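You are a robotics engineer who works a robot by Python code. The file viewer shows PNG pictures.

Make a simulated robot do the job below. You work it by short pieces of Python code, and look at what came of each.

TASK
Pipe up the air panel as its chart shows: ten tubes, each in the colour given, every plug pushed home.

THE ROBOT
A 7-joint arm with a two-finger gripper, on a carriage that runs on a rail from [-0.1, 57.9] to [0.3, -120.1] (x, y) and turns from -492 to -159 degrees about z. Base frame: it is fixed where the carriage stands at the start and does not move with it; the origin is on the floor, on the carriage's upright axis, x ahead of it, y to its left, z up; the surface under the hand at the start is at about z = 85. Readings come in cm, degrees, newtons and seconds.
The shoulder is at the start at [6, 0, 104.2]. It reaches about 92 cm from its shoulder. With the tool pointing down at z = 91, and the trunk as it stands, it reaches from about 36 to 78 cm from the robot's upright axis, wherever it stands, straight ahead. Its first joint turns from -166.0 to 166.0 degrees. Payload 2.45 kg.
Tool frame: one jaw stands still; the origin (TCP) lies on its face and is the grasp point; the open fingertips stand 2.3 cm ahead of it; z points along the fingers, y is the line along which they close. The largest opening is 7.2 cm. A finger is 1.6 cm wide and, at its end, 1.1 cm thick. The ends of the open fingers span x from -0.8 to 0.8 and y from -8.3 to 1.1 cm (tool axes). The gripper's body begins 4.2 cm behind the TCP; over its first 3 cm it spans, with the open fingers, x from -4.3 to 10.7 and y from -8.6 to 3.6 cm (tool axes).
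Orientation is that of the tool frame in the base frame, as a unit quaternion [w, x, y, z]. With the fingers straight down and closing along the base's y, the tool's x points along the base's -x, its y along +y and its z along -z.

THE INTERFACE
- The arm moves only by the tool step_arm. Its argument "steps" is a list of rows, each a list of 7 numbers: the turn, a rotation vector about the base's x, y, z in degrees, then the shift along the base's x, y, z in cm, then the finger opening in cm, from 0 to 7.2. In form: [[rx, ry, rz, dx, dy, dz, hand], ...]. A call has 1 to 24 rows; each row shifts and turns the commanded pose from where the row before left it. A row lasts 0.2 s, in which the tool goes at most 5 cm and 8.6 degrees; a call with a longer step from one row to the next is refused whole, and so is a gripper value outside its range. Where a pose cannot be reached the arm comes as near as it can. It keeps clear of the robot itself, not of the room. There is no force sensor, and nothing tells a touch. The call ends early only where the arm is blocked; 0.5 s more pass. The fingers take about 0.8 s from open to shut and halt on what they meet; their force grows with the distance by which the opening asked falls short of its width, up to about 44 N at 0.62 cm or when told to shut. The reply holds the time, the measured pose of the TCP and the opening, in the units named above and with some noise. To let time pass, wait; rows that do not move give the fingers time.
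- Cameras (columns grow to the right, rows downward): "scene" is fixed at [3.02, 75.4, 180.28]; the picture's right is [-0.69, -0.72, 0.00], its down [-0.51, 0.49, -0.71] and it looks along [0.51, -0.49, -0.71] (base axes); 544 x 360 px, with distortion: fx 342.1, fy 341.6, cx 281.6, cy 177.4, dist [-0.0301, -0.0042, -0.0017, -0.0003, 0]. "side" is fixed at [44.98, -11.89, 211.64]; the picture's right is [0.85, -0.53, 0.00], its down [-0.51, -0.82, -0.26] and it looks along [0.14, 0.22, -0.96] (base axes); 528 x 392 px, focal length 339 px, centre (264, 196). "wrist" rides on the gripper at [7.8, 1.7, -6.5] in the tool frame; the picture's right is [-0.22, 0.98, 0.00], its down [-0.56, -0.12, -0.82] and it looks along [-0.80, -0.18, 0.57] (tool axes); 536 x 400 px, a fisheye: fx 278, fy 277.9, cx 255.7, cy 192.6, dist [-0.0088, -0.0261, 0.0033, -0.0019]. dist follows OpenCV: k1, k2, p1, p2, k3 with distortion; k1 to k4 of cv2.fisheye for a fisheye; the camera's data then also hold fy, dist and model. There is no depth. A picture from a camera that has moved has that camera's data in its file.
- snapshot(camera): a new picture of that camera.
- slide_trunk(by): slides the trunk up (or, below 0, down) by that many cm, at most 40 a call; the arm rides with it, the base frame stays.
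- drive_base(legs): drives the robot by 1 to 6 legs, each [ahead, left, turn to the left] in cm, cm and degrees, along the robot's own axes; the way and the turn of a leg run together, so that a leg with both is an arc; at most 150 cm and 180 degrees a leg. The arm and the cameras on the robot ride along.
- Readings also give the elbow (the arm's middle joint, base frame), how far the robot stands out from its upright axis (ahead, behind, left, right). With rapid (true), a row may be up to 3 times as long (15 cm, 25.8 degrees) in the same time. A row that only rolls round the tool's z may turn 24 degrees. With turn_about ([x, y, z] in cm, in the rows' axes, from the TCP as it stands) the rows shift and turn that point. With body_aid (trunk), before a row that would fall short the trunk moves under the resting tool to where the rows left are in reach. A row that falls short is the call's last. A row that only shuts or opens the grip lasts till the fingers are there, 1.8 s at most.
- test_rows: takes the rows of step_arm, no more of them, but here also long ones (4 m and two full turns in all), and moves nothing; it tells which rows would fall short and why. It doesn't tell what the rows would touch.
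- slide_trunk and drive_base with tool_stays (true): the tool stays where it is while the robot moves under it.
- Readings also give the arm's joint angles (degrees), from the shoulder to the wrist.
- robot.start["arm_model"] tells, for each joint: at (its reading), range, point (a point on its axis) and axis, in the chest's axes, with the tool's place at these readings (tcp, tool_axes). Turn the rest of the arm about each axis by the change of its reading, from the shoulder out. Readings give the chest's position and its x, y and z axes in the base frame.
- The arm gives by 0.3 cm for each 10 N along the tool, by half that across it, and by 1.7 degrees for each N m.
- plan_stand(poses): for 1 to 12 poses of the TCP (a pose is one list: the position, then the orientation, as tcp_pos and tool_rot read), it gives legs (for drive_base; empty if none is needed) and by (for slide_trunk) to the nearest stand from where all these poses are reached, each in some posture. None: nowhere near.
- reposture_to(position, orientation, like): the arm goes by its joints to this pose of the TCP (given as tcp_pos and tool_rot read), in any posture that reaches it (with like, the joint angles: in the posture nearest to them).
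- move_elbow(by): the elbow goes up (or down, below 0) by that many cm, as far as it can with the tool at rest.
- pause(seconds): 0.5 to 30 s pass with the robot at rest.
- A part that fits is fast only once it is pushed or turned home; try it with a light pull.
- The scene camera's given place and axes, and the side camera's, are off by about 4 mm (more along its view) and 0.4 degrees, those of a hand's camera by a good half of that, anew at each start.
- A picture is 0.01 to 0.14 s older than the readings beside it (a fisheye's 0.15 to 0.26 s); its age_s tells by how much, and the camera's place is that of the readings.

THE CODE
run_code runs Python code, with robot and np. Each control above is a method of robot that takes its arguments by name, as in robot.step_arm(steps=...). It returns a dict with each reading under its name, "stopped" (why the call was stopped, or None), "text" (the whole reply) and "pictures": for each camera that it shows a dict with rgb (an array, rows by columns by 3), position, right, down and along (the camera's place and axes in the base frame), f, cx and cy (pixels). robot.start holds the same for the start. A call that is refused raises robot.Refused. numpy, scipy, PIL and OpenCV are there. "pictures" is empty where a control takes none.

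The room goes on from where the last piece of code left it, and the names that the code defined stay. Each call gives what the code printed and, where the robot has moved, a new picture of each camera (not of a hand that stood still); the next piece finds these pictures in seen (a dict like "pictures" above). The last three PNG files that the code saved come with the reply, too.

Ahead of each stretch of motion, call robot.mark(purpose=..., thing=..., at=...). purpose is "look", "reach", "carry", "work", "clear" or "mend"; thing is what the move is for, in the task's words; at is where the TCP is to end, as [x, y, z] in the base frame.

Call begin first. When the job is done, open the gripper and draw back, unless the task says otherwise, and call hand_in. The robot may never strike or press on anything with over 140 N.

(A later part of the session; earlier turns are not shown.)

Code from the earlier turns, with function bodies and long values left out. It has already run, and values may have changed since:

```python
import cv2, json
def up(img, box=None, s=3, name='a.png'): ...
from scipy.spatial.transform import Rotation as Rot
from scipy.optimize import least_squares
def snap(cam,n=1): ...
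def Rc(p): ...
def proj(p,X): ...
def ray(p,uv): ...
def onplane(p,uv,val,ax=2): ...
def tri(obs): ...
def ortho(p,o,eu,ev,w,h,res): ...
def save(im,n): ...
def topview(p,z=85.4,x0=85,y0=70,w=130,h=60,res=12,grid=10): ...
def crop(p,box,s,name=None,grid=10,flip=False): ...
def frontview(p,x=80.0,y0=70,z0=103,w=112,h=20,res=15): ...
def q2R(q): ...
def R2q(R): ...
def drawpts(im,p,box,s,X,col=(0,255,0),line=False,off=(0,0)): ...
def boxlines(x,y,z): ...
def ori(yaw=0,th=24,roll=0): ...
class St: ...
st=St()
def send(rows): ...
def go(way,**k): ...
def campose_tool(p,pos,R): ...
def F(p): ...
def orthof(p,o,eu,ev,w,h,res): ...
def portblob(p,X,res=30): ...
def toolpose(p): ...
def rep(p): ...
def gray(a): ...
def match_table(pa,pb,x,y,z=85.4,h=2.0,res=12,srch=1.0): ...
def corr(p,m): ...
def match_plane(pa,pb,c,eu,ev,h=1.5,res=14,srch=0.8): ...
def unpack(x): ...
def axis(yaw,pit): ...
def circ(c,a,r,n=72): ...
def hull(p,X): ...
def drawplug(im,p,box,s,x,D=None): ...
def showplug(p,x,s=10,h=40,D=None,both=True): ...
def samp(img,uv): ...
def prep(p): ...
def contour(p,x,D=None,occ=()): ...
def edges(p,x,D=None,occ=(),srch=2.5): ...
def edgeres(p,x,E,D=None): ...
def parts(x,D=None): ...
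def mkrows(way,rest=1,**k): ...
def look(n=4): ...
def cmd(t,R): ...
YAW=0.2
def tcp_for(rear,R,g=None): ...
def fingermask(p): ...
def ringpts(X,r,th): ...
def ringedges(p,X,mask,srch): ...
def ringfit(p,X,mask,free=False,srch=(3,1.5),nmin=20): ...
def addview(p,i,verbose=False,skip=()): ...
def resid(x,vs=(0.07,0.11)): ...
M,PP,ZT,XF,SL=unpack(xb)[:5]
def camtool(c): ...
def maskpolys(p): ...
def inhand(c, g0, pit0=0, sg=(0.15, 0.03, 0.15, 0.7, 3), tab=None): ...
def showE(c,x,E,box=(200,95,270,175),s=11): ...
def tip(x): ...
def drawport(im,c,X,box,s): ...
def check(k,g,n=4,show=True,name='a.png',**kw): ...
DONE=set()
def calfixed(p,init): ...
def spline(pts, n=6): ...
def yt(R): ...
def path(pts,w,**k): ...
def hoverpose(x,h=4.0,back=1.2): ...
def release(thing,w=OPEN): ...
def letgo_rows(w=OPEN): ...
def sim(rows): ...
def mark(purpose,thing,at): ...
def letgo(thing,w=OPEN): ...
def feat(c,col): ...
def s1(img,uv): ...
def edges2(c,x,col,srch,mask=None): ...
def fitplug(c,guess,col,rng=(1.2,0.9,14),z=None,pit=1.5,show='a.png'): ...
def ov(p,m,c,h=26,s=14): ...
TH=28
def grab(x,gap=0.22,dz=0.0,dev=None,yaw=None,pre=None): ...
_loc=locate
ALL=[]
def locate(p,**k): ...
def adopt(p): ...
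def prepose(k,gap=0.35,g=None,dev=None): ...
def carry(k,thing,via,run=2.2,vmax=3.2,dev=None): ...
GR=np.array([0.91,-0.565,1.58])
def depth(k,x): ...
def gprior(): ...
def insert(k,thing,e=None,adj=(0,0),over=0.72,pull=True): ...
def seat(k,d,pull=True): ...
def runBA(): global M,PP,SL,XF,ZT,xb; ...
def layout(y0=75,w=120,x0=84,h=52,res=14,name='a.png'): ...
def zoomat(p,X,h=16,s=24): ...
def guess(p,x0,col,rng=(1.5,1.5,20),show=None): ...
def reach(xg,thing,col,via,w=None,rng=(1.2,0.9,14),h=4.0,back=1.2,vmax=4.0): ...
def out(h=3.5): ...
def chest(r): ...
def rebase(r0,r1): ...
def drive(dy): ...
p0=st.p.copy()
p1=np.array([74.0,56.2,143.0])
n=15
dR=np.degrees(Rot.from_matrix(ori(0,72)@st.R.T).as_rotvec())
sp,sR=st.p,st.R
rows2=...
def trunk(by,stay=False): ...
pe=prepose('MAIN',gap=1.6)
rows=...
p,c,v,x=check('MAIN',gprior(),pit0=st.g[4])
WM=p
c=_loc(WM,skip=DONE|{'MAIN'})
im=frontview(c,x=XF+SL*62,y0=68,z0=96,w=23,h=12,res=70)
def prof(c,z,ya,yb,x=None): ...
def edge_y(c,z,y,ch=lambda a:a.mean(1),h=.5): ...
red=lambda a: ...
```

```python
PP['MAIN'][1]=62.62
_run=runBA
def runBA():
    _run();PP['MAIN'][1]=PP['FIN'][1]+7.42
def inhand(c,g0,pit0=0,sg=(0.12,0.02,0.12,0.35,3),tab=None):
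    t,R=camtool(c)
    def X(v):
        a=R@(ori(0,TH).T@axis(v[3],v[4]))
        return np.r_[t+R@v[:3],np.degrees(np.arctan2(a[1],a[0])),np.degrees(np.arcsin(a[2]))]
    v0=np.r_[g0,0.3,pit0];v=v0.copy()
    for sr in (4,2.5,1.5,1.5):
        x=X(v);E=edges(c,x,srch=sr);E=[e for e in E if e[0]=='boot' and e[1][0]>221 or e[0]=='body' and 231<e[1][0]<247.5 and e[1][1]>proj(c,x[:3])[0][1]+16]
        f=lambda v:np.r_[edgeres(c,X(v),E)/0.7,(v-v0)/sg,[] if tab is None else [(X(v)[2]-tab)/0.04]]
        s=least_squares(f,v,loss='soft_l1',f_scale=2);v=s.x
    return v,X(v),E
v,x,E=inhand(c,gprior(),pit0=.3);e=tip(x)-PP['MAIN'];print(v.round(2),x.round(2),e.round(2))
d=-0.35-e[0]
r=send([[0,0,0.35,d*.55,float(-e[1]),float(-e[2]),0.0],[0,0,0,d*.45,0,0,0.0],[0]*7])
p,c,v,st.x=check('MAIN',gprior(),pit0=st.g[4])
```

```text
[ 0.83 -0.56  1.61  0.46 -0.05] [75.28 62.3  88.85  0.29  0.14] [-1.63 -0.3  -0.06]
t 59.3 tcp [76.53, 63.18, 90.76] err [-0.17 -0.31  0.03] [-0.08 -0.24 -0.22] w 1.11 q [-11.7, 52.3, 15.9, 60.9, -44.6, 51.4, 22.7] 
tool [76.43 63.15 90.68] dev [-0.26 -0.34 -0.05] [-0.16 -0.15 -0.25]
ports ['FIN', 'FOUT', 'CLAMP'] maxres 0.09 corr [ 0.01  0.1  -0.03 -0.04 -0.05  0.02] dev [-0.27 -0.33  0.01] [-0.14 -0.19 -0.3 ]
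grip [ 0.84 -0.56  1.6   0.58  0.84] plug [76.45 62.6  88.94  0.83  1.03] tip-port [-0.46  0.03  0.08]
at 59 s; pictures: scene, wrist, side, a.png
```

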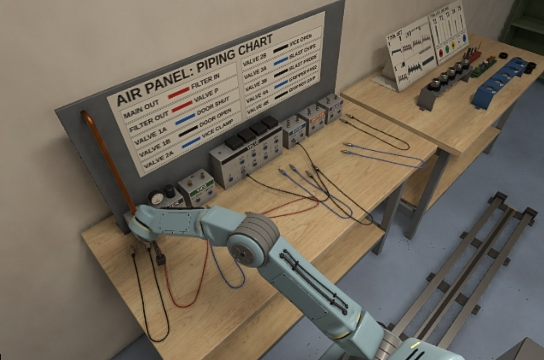

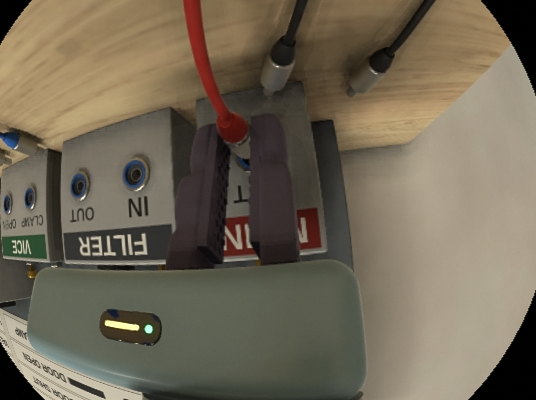

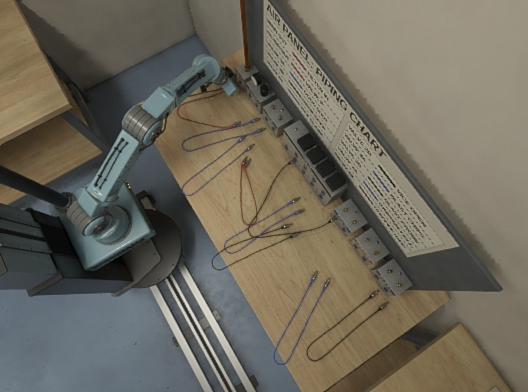

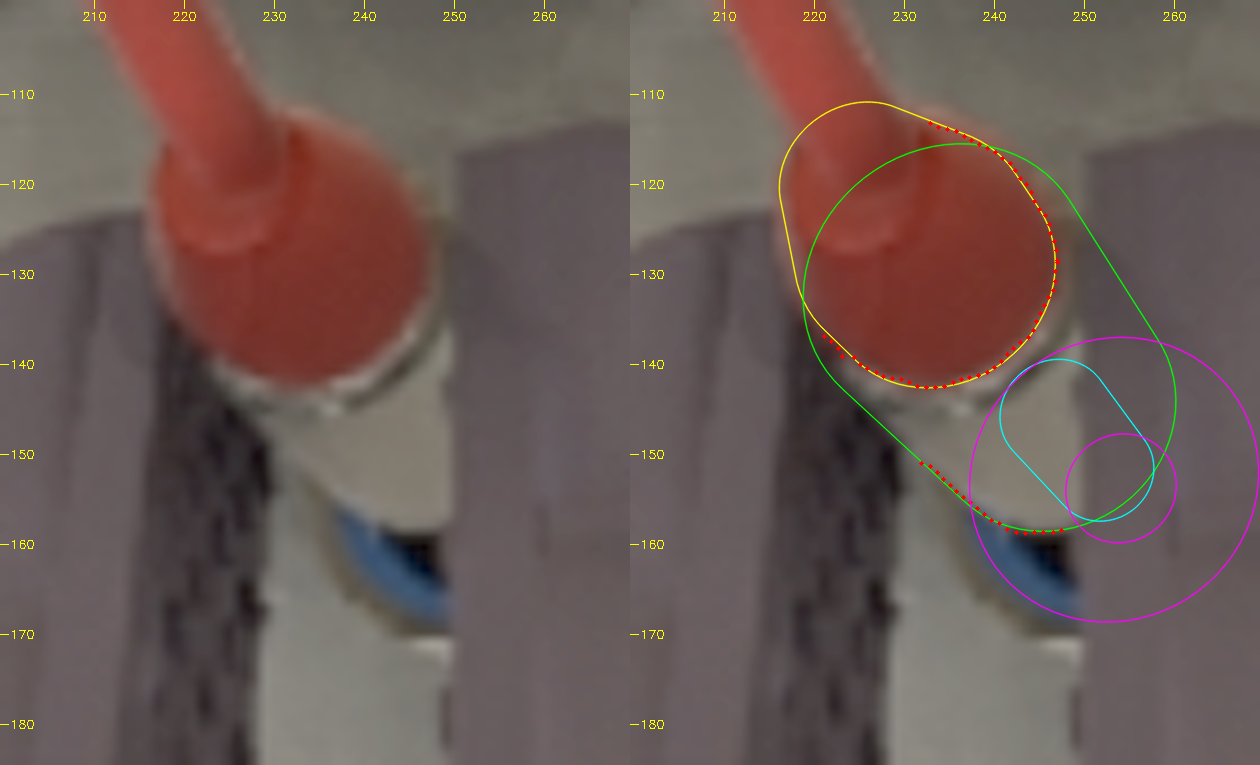

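```python
_ins=insert
def insert(k,thing,**kw):
    st.free=st.dp[0];return _ins(k,thing,**kw)
def seat(k,d,pull=True):
    r=send([[0,0,0,d/3,0,0,0.0]]*3+[[0]*7])
    p,c,v,x=check(k,gprior(),n=3,pit0=st.g[4],show=False);st.x=x;d1=depth(k,x);t1=camtool(c)[0]+camtool(c)[1]@GR
    if d1<1.33:print('NOT HOME');return False
    b=float(st.free-st.dp[0]+0.42)
    r=send([[0,0,0,-b*.6,0,0,0.0],[0,0,0,-b*.4,0,0,0.0],[0]*7])
    p,c,v,x=check(k,gprior(),n=3,pit0=st.g[4]);st.x=x;t2=camtool(c)[0]+camtool(c)[1]@GR
    ok=t2[0]>t1[0]-0.1;print('HOLDS' if ok else 'CAME BACK',(t2-t1).round(2))
    if ok:DONE.add(k)
    return ok
insert('MAIN','red tube, push plug home in MAIN OUT',e=(-0.48,0.02,0.06))
```

```text
t 60.4 tcp [77.7, 63.1, 90.86] err [-0.33 -0.37  0.19] [-0.03 -0.13 -0.44] w 1.11 q [-11.9, 54.4, 15.9, 56.2, -44.6, 54.2, 20.2] 
tool [77.68 62.95 90.85] dev [-0.35 -0.52  0.18] [-0.13 -0.04 -0.53]
ports ['FIN', 'FOUT', 'CLAMP'] maxres 0.06 corr [ 0.15 -0.11  0.    0.03  0.01  0.  ] dev [-0.32 -0.34  0.04] [-0.12 -0.01 -0.52]
grip [ 0.84 -0.56  1.59  0.42  0.85] plug [77.71 62.57 88.91  0.45  0.86] tip-port [ 0.8  -0.03  0.04]
t 61.3 tcp [78.51, 63.06, 90.86] err [-0.86 -0.41  0.19] [-0.2   0.82 -0.72] w 1.11 q [-12.2, 56.7, 16.0, 51.2, -44.4, 58.3, 16.9] 
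tool [78.34 62.98 90.7 ] dev [-1.03 -0.49  0.03] [-0.2   1.02 -0.83]
ports ['FIN', 'FOUT', 'CLAMP'] maxres 0.09 corr [ 0.14  0.06  0.04 -0.02  0.05  0.04] dev [-0.94 -0.33  0.05] [-0.16  0.99 -0.79]
grip [ 0.93 -0.55  1.53  0.28  0.97] plug [78.3  62.58 88.94  0.04 -0.02] tip-port [ 1.39 -0.04  0.02]
t 62.0 tcp [78.54, 63.03, 90.69] err [ 0.26 -0.44  0.02] [-0.22 -0.71 -0.13] w 1.11 q [-12.0, 55.3, 15.8, 54.3, -44.5, 54.5, 19.2] 
tool [78.51 63.04 90.79] dev [ 0.24 -0.43  0.12] [-0.27 -0.5  -0.32]
ports ['FIN', 'FOUT', 'CLAMP'] maxres 0.15 corr [ 0.06 -0.08 -0.06  0.04 -0.07  0.1 ] dev [ 0.19 -0.34  0.  ] [-0.17 -0.47 -0.4 ]
grip [ 0.94 -0.57  1.56 -0.    1.  ] plug [78.38 62.56 88.85  0.15  1.47] tip-port [ 1.47 -0.05  0.02]
HOLDS [ 0.09 -0.01 -0.05]
at 62 s; pictures: scene, wrist, side, a.png
```

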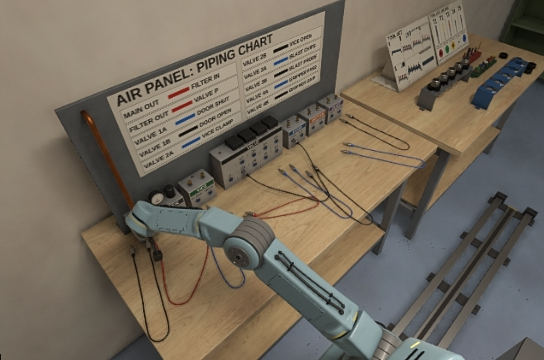

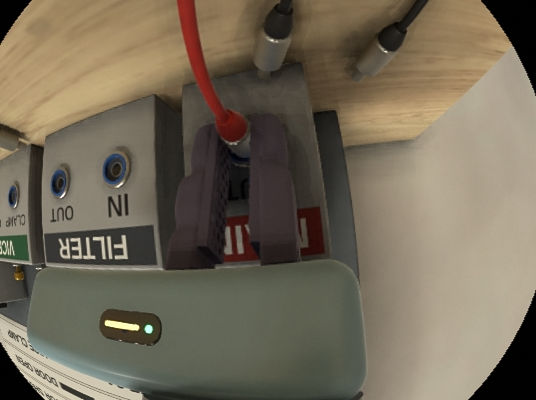

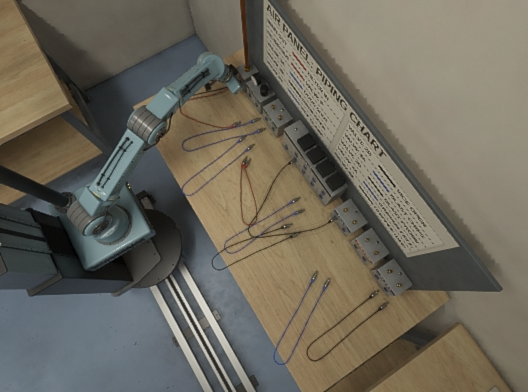

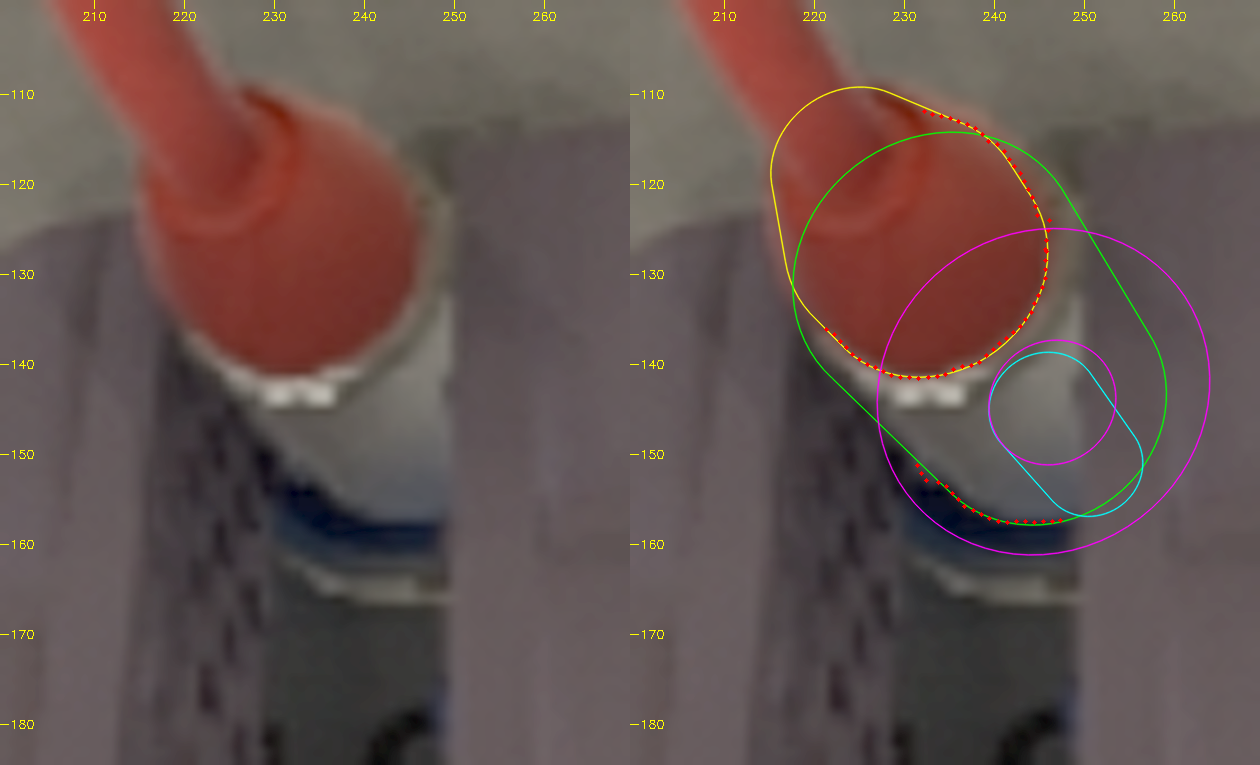

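```python
DEV=np.array([-0.1,-0.3,0.08])
letgo('red tube, plug in MAIN OUT')
xg=(68.5,48.7,0);hp=hoverpose(xg)
x=reach(xg,'red tube, plug for FILTER IN','red',[out(),(st.p+[-6.5,-4,5.5],0,TH),(hp+[0.5,2,2.5],0,TH)])
save(topview(st.c,z=ZT+.3,x0=81,y0=56,w=22,h=18,res=50,grid=1),'b.png')
```

```text
t 62.8 tcp [78.55, 63.14, 90.77] err [ 0.02 -0.33  0.1 ] [ 0.2  -0.38 -0.38] w 2.61 q [-11.9, 55.7, 16.1, 53.5, -44.2, 55.3, 18.5] 
t 64.7 tcp [67.49, 49.46, 91.34] err [ 0.03 -0.41  0.06] [ 0.19 -0.35 -0.31] w 2.61 q [2.4, 34.7, 15.8, 95.4, -38.2, 29.5, 26.0] 
tool [67.26 49.46 91.26] dev [-0.2  -0.41 -0.02] [ 0.16 -0.31 -0.23]
ports ['FIN', 'CLAMP', 'P', '2B', '1A', '2A'] maxres 0.42 corr [ 0.28  0.18 -0.01 -0.07  0.09  0.03] dev [-0.11 -0.12  0.16] [ 0.19 -0.39 -0.15]
plug [68.46 48.75 85.54 -1.69  0.16] score 13.3 n 137 rms 0.3
at 65 s; pictures: scene, wrist, side, a.png, b.png
```

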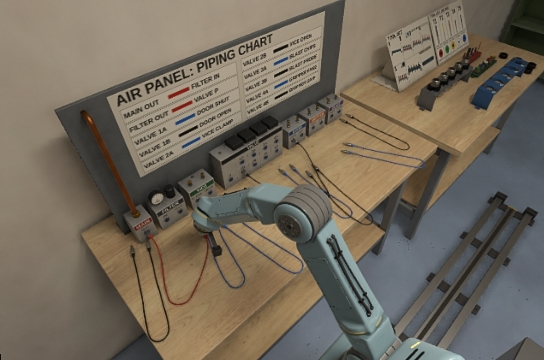

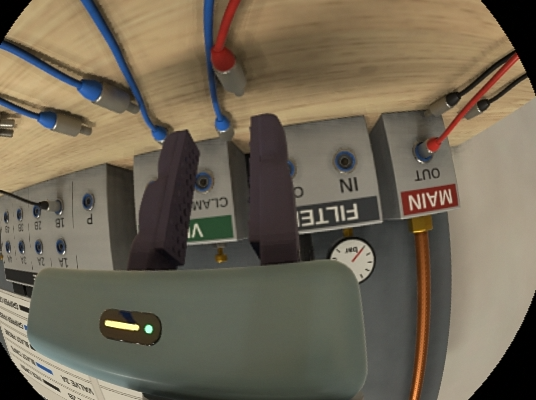

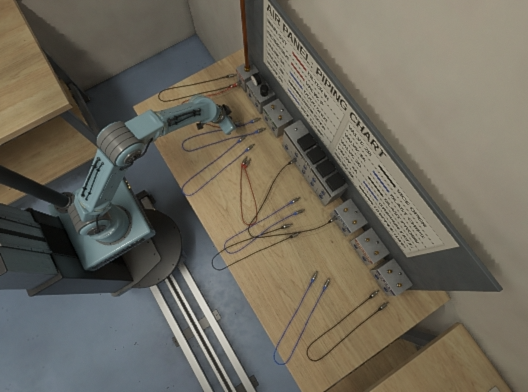

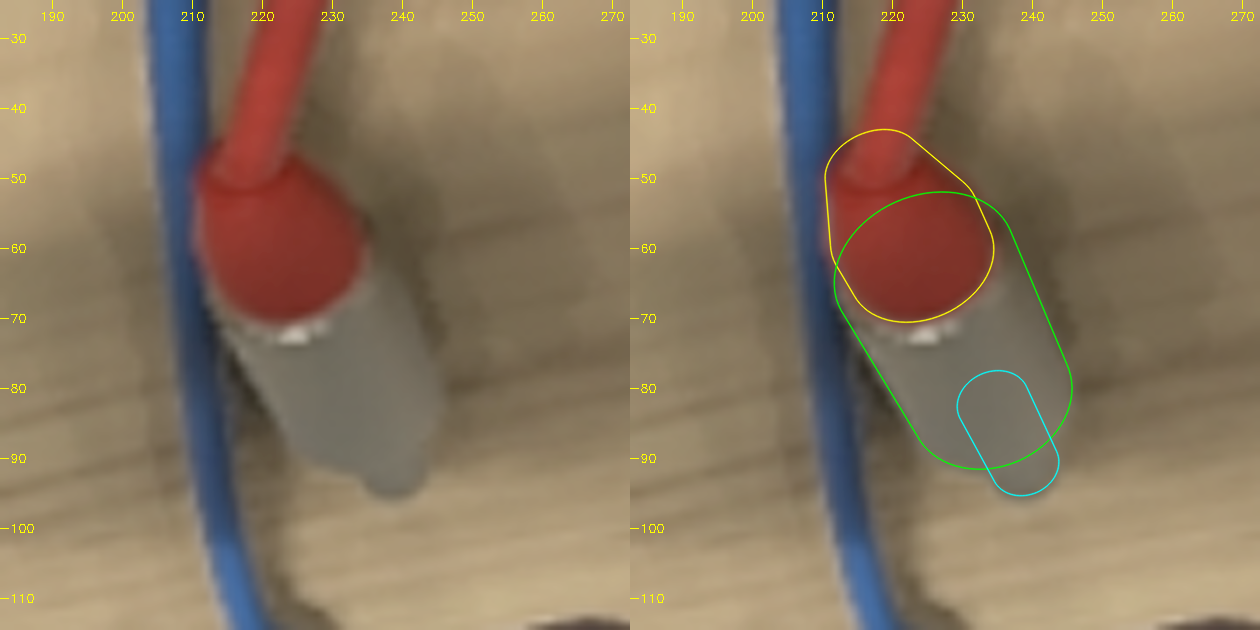

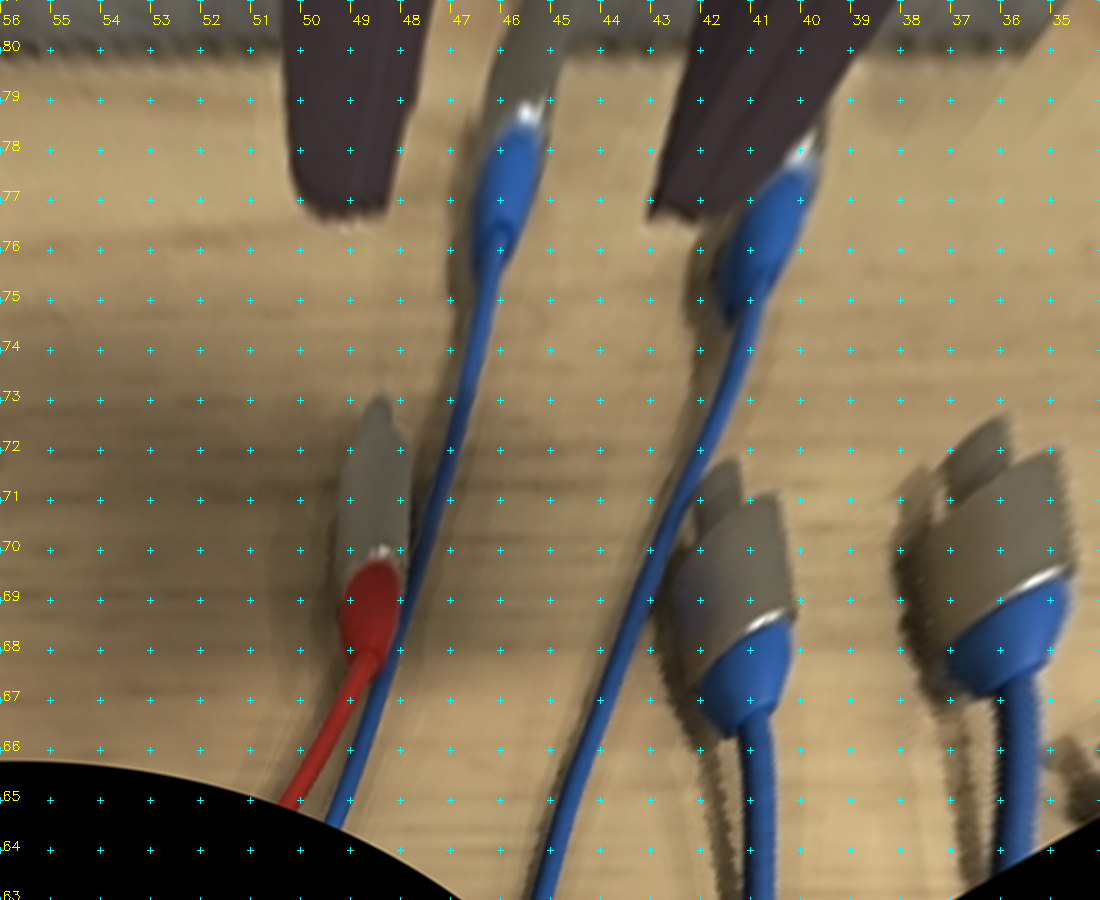

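```python
p=ALL[-1];print([(k,n,(uv-proj(st.c,PP[k])[0]).round(2)) for k,uv,n in p['pobs']])
dev=np.array([-0.12,-0.22,0.13]);yaw=-1.5;R=ori(yaw,TH)
x=st.xp;t=np.array([x[0],x[1],ZT+.65])-R@(GR+[0,-0.3,0])-dev
t1=t+[0.55,0,0.38];w=1.9
rows=path([(t1+[-0.3,0,1.3],yaw,TH),(t1,yaw,TH)],w,vmax=2.2,rest=0)
rows+=[[0,0,0,0,0.6,0,w],[0,0,0,0,0.8,0,w],[0,0,0,0,0.6,0,w],[0,0,0,-0.55,0,-0.1,w],[0,0,0,0,0,0,w]]
r=send(rows)
p=look(5);c=locate(p,skip=DONE)
x=fitplug(c,(x[0],x[1]+1.7,0),'red',rng=(0.4,0.5,14))
save(crop(c,(150,60,330,200),7),'b.png')
```

```text
[('FIN', 40, array([-0.04, -0.07])), ('CLAMP', 22, array([-0.08,  0.02])), ('P', 40, array([0.02, 0.06])), ('2B', 39, array([ 0.03, -0.42])), ('1A', 40, array([0.04, 0.04])), ('2A', 38, array([-0.07,  0.1 ]))]
t 66.6 tcp [68.67, 51.56, 87.88] err [ 0.01 -0.27  0.37] [ 0.13 -0.49 -0.  ] w 1.9 q [-2.2, 39.2, 12.5, 93.4, -41.5, 27.2, 33.5] 
tool [68.68 51.5  87.72] dev [ 0.02 -0.33  0.21] [ 0.04 -0.36  0.01]
ports ['FIN', 'VOPEN', 'P', '2B'] maxres 0.22 corr [ 0.02  0.04  0.   -0.03  0.01 -0.  ] dev [ 0.04 -0.29  0.21] [ 0.03 -0.39  0.02]
plug [69.23 50.37 85.45 -2.21 -0.16] score 11.7 n 109 rms 0.29
at 67 s; pictures: scene, wrist, side, a.png, b.png
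```

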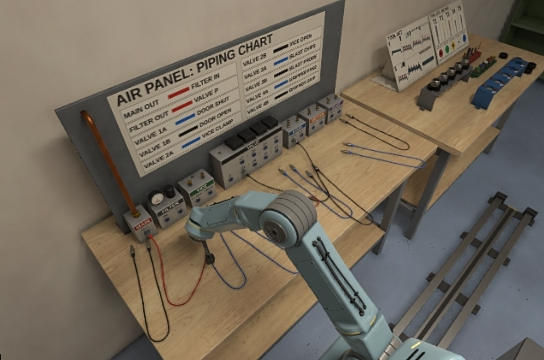

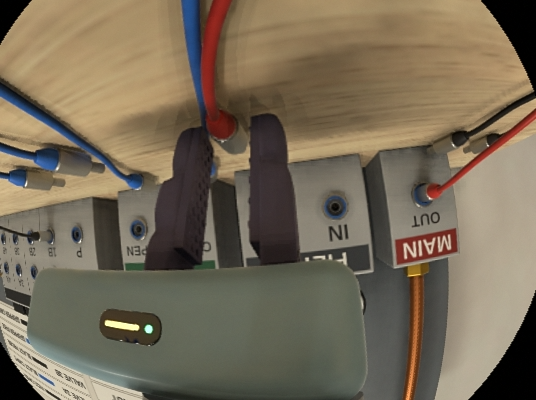

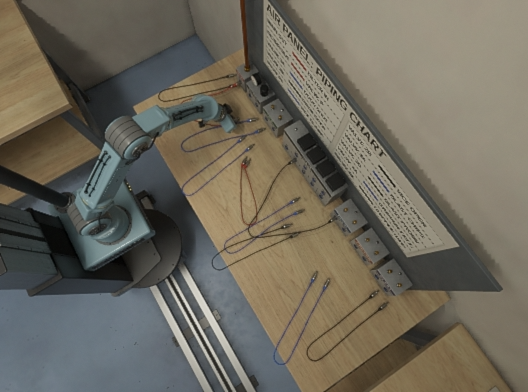

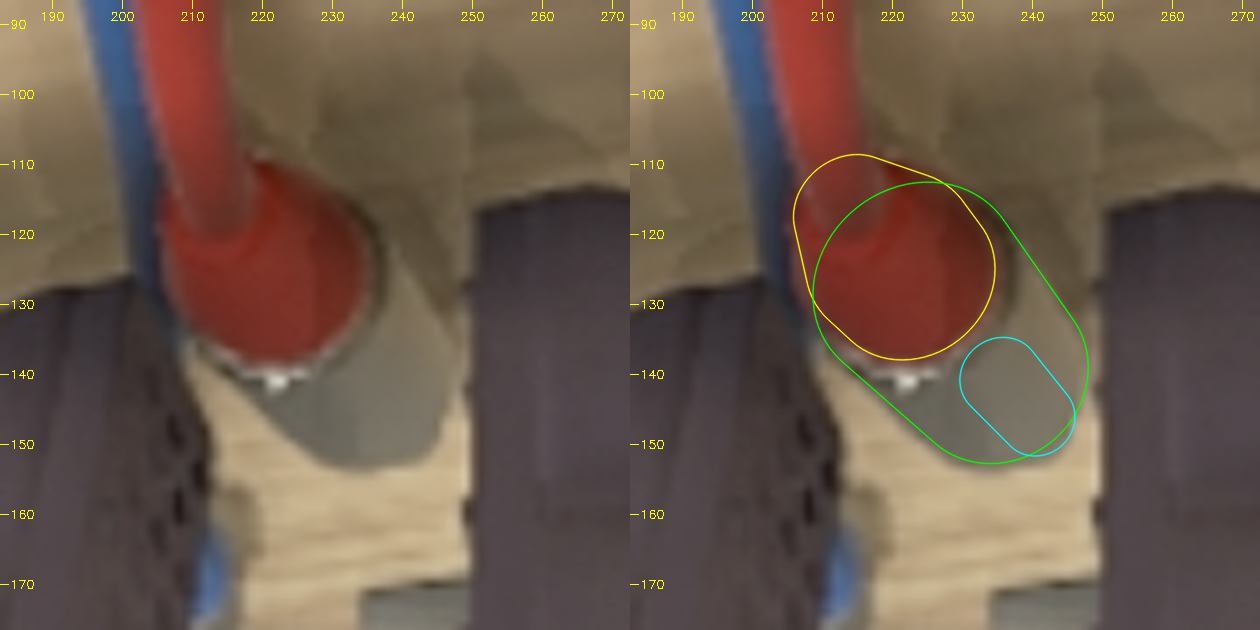

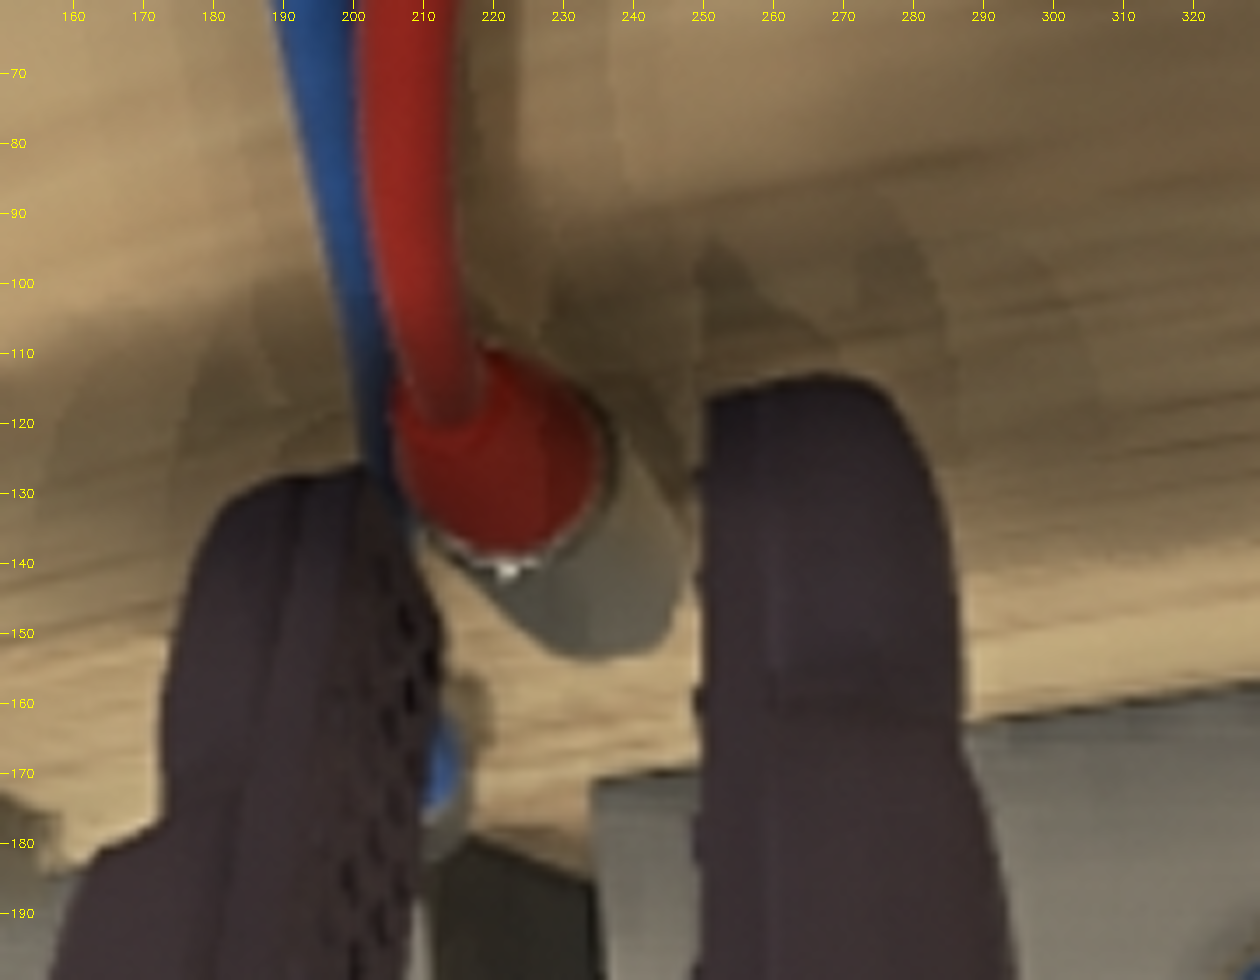

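```python
mark('mend','red tube, roll the plug off the blue tube',st.p+[0.9,2,0.5])
w=1.9
r=send([[0,0,0,0.0,-0.1,0.55,w],[0,0,0,0.9,0,0,w],[0,0,0,0,0.6,0,w],[0,0,0,0,0.9,0,w],[0,0,0,0,0.6,0,w],[0,0,0,0,0,0,w]])
p=look(5);c=locate(p,skip=DONE)
x=fitplug(c,(69.2,52.2,0),'red',rng=(0.6,0.5,14))
save(crop(c,(150,40,330,180),7),'b.png')
```

```text
t 68.1 tcp [69.68, 53.51, 88.23] err [ 0.12 -0.32  0.17] [ 0.13 -0.38 -0.  ] w 1.9 q [-4.1, 40.2, 12.5, 90.1, -41.4, 30.2, 33.0] 
tool [69.44 53.45 88.18] dev [-0.12 -0.38  0.12] [ 0.17 -0.24  0.03]
ports ['FIN', 'FOUT', 'VOPEN', 'P', '2A'] maxres 0.15 corr [ 0.06  0.09  0.   -0.07 -0.   -0.  ] dev [-0.09 -0.31  0.18] [ 0.15 -0.31  0.02]
plug [69.02 51.76 85.54 13.57 -1.32] score 9.2 n 125 rms 0.38
at 68 s; pictures: scene, wrist, side, a.png, b.png
```

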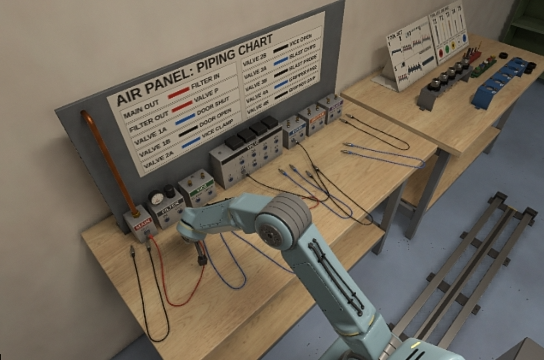

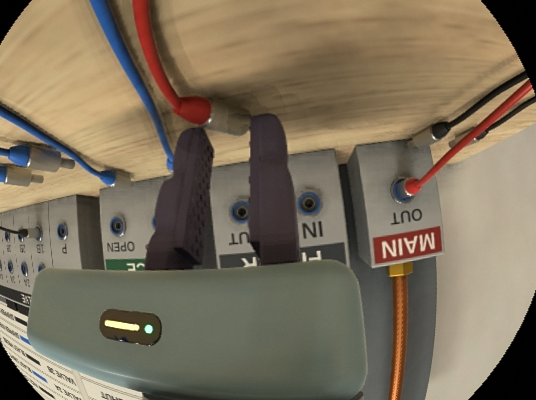

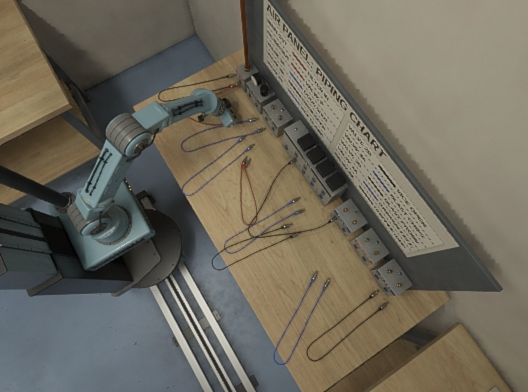

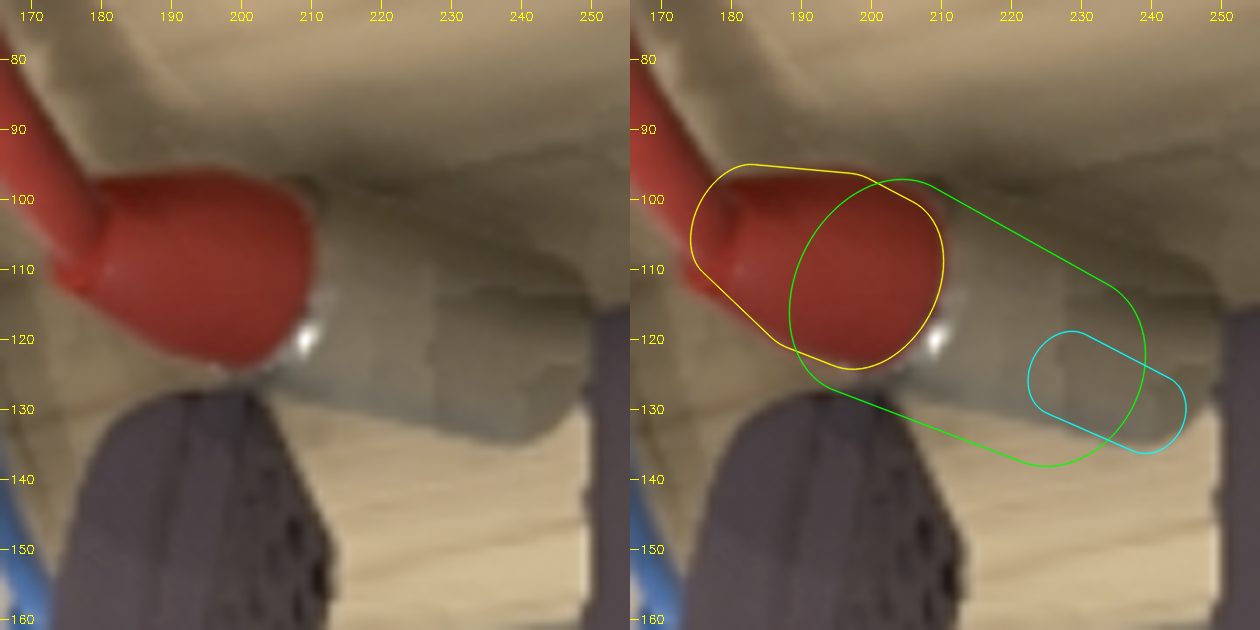

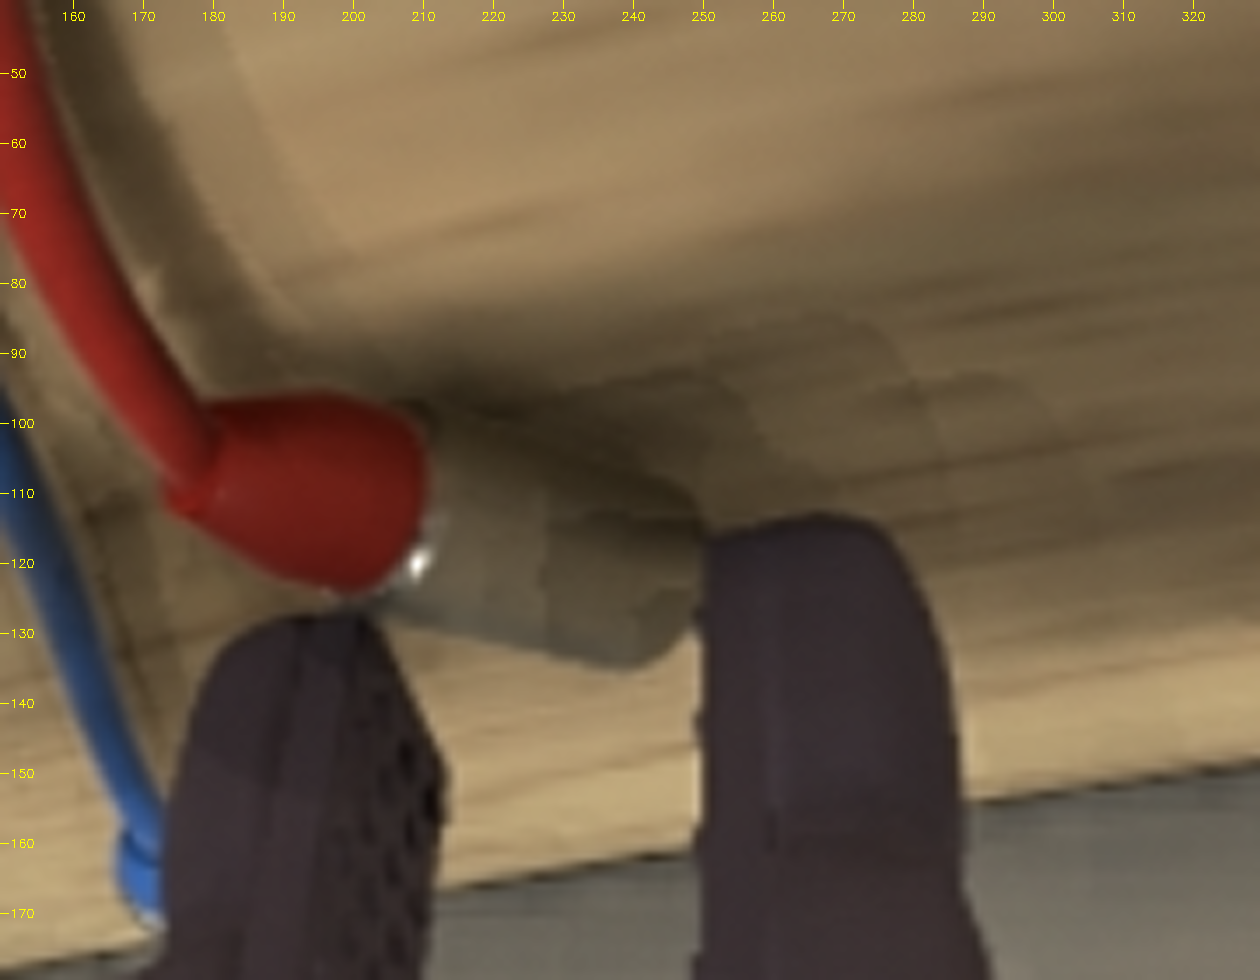

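```python
x=fitplug(c,(68.9,51.8,30),'red',rng=(0.6,0.5,12))
save(topview(c,z=ZT+.3,x0=78,y0=57,w=15,h=14,res=60,grid=1),'b.png')
```

```text
plug [69.1  51.81 85.51 26.54  0.63] score 10.4 n 141 rms 0.22
at 68 s; pictures: a.png, b.png
```

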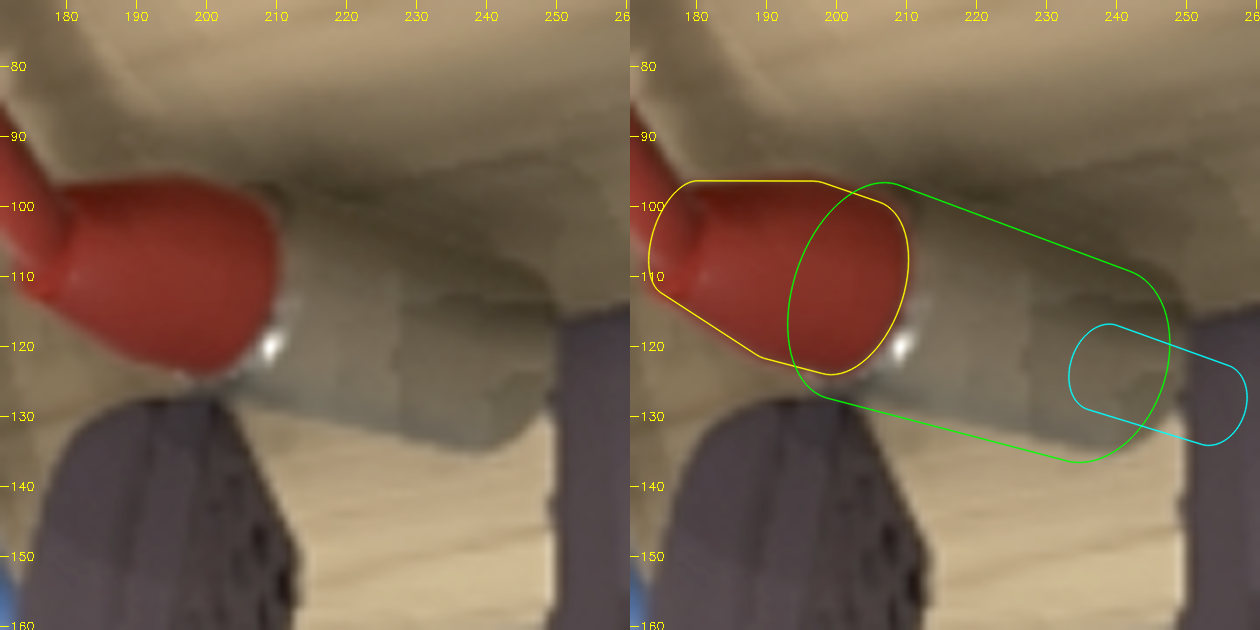

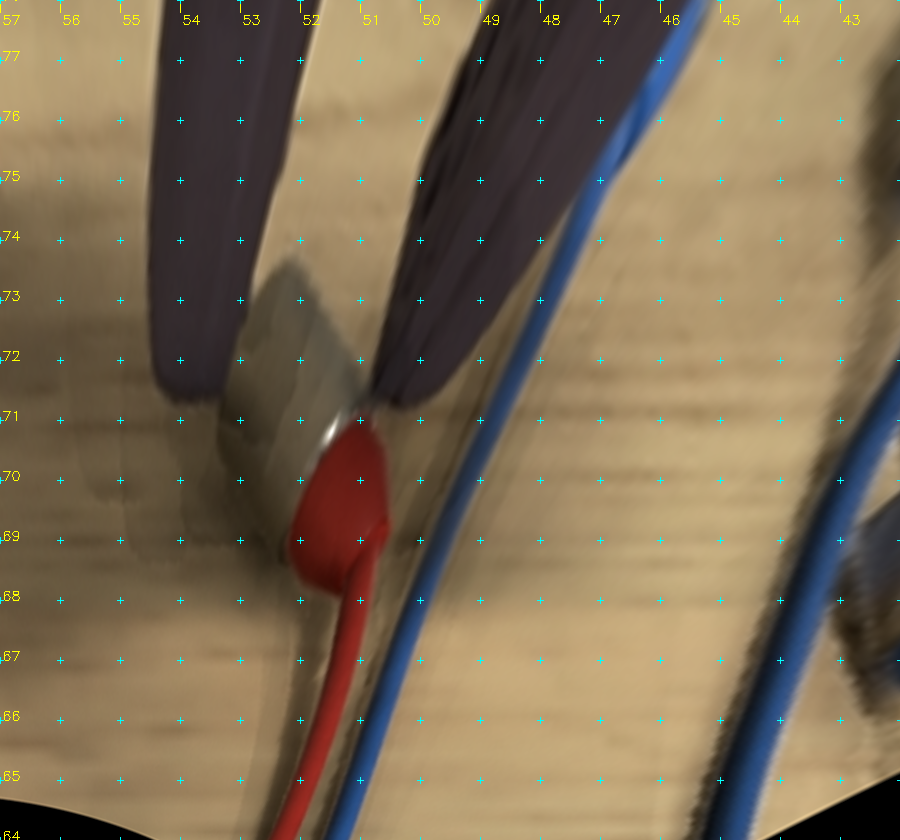

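```python
x=np.array([69.08,51.84,85.54,29,0]);R=ori(29,TH)
mark('reach','red tube, plug for FILTER IN',x[:3]-R@GR)
dev=np.array([-0.08,-0.3,0.17])
t=np.array([x[0],x[1],ZT+.65])-R@(GR+[0,-0.36,0])-dev;w=st.w
tm=t+0.3*axis(29,0)+[0,0,0.95]
rows=mkrows([(tm,R,w)],vmax=2,rest=0,ease=False);sp,sR=st.p,st.R;st.p,st.R=sim(rows)
rows+=mkrows([(t,R,w)],vmax=0.5,rest=0,ease=False);st.p,st.R=sp,sR
r=send(rows+[[0,0,0,*map(float,R@[0,-0.1,0]),w],[0,0,0,0,0,0,0.0]])
def held():
    p=look(4);c=locate(p,skip=DONE);v,xx,E=inhand(c,GR,tab=ZT+.65)
    print('grip',v.round(2),'plug',xx.round(2));save(np.hstack([crop(c,(170,80,290,180),7),showE(c,xx,E,box=(200,80,270,180),s=7)]),'a.png');st.g=v;return v
held()
```

```text
t 70.6 tcp [68.78, 52.56, 87.43] err [-0.03 -0.33  0.24] [ 0.07 -0.08  0.02] w 1.14 q [15.8, 44.8, 36.0, 91.4, -40.0, 30.0, -4.7] 
tool [68.92 52.47 87.37] dev [ 0.1  -0.42  0.18] [ 0.04 -0.04  0.06]
ports ['FIN', 'CLAMP', 'VOPEN'] maxres 0.25 corr [ 0.09  0.01 -0.07 -0.03  0.03  0.03] dev [ 0.01 -0.33  0.17] [ 0.09 -0.06  0.08]
grip [ 0.94 -0.58  1.54  0.39  0.1 ] plug [69.01 52.01 85.56 29.47  0.19]
at 71 s; pictures: scene, wrist, side, a.png
```

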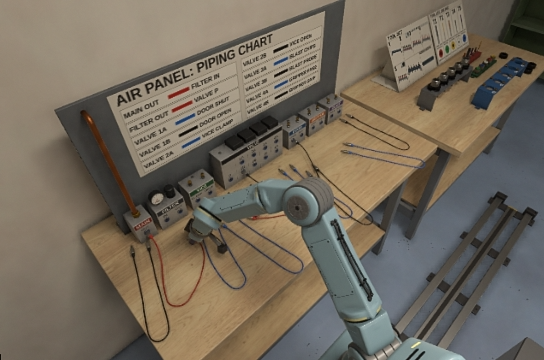

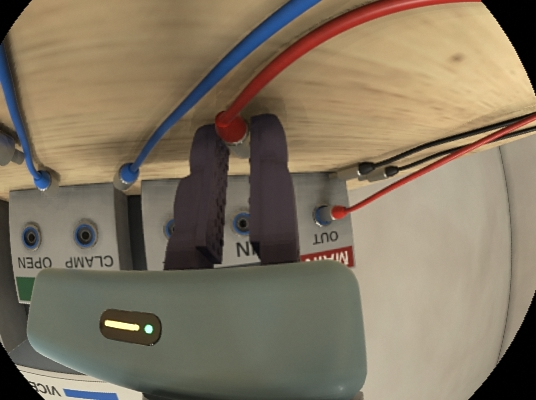

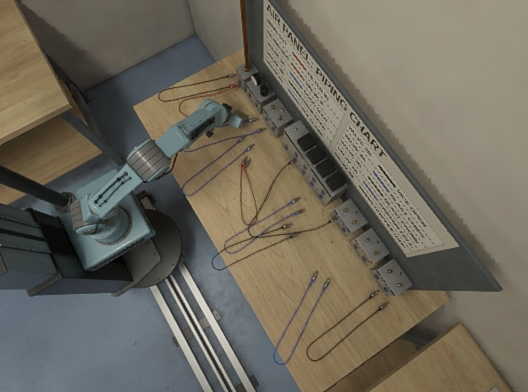

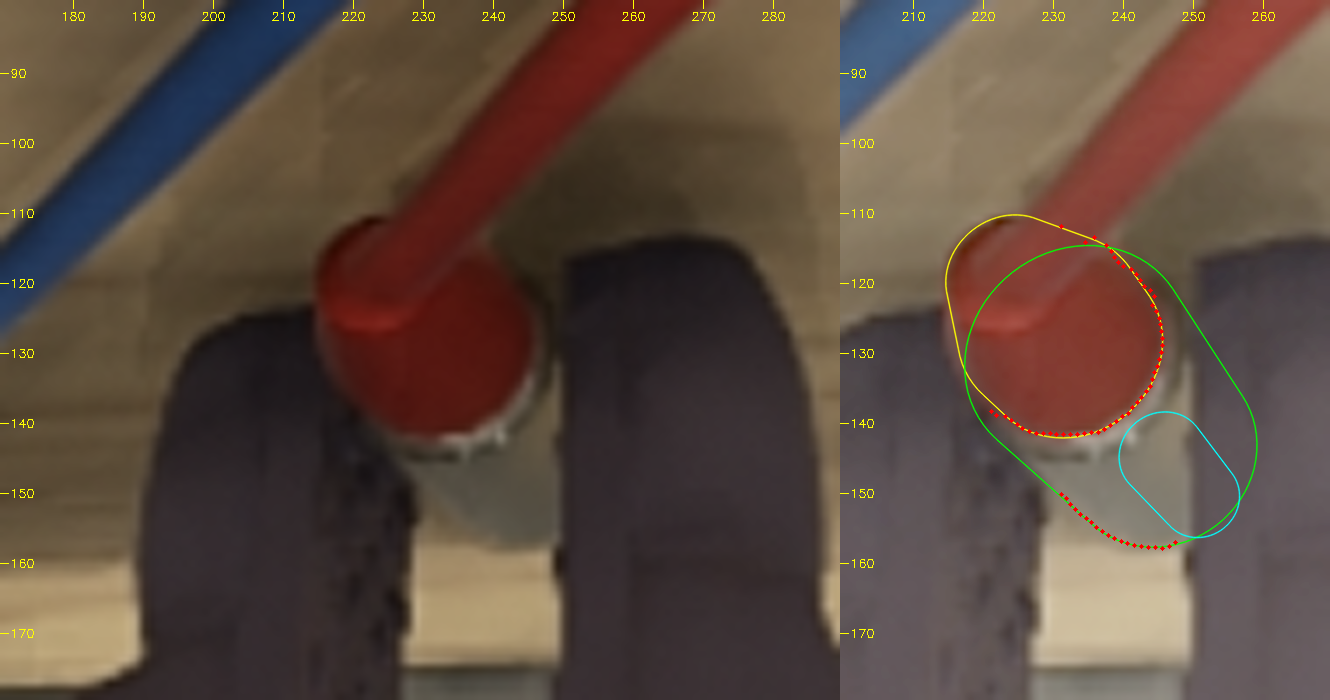

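```python
FDEV=np.array([-0.2,-0.32,0.02])
def plug(k,thing,label,via,**kw):
    x=carry(k,f'{thing}, plug into {label}',via,**kw);e=tip(x)-PP[k]
    if abs(e[1])>0.3 or abs(e[2])>0.3 or not -0.8<e[0]<0.1 or abs(st.v[4])>3.5 or len(ALL[-1]['pobs'])<2:print('LOOK FIRST');return False
    return insert(k,f'{thing}, push plug home in {label}')
plug('FIN','red tube','FILTER IN',[(st.p+[0.2,0.2,2.6],26,TH),(np.array([72,55,91.3]),6,TH)],vmax=2.5)
```

```text
t 73.0 tcp [76.8, 55.88, 90.78] err [-0.09 -0.19  0.09] [ 0.17 -0.13  0.08] w 1.15 q [-3.3, 49.7, 18.6, 67.0, -43.2, 46.8, 19.1] 
tool [76.76 55.81 90.76] dev [-0.13 -0.26  0.07] [ 0.08 -0.14  0.19]
ports ['FOUT', 'CLAMP', 'VOPEN'] maxres 0.1 corr [ 0.    0.05 -0.02 -0.02 -0.04  0.05] dev [-0.13 -0.25  0.08] [ 0.13 -0.16  0.14]
grip [ 0.91 -0.58  1.56  0.35  0.15] plug [76.69 55.25 88.97  0.69  0.31] tip-port [-0.24  0.1   0.07]
t 73.9 tcp [77.84, 55.86, 90.75] err [-0.14 -0.12  0.12] [0.17 0.12 0.08] w 1.15 q [-3.3, 51.3, 18.9, 63.4, -43.1, 49.0, 16.9] 
tool [77.78 55.57 90.75] dev [-0.19 -0.41  0.12] [0.19 0.09 0.09]
ports ['FOUT', 'CLAMP', 'VOPEN'] maxres 0.12 corr [ 0.09 -0.01 -0.2  -0.   -0.06 -0.01] dev [-0.36 -0.27  0.1 ] [0.18 0.1  0.02]
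grip [ 0.93 -0.57  1.54  0.25  0.17] plug [77.52 55.14 88.94  0.47  0.07] tip-port [ 0.58 -0.03  0.02]
t 74.8 tcp [78.57, 55.68, 90.81] err [-0.75 -0.3   0.18] [ 0.28  0.46 -0.37] w 1.15 q [-3.7, 53.0, 18.8, 60.0, -43.0, 51.6, 15.2] 
tool [78.47 55.62 90.83] dev [-0.85 -0.35  0.2 ] [ 0.27  0.66 -0.37]
ports ['FOUT', 'CLAMP', 'VOPEN'] maxres 0.06 corr [ 0.09 -0.03  0.    0.01  0.02 -0.01] dev [-0.82 -0.23  0.13] [ 0.27  0.67 -0.35]
grip [ 0.95 -0.57  1.52  0.3  -0.06] plug [78.36 55.18 88.97  0.15 -0.73] tip-port [ 1.42 -0.01  0.01]
t 75.5 tcp [78.52, 55.71, 90.76] err [ 0.31 -0.27  0.13] [ 0.28 -0.71  0.11] w 1.15 q [-3.5, 51.8, 18.6, 62.5, -43.0, 48.3, 16.9] 
tool [78.54 55.62 90.8 ] dev [ 0.33 -0.35  0.18] [ 0.21 -0.68  0.13]
ports ['FOUT', 'CLAMP', 'VOPEN'] maxres 0.22 corr [ 0.08 -0.06 -0.17  0.03 -0.11  0.1 ] dev [ 0.18 -0.23  0.09] [ 0.3  -0.65  0.02]
grip [ 0.96 -0.56  1.51  0.31  0.01] plug [78.28 55.19 88.93  0.52  0.66] tip-port [1.35 0.03 0.05]
HOLDS [-0.06  0.01 -0.04]
at 76 s; pictures: scene, wrist, side, a.png
```

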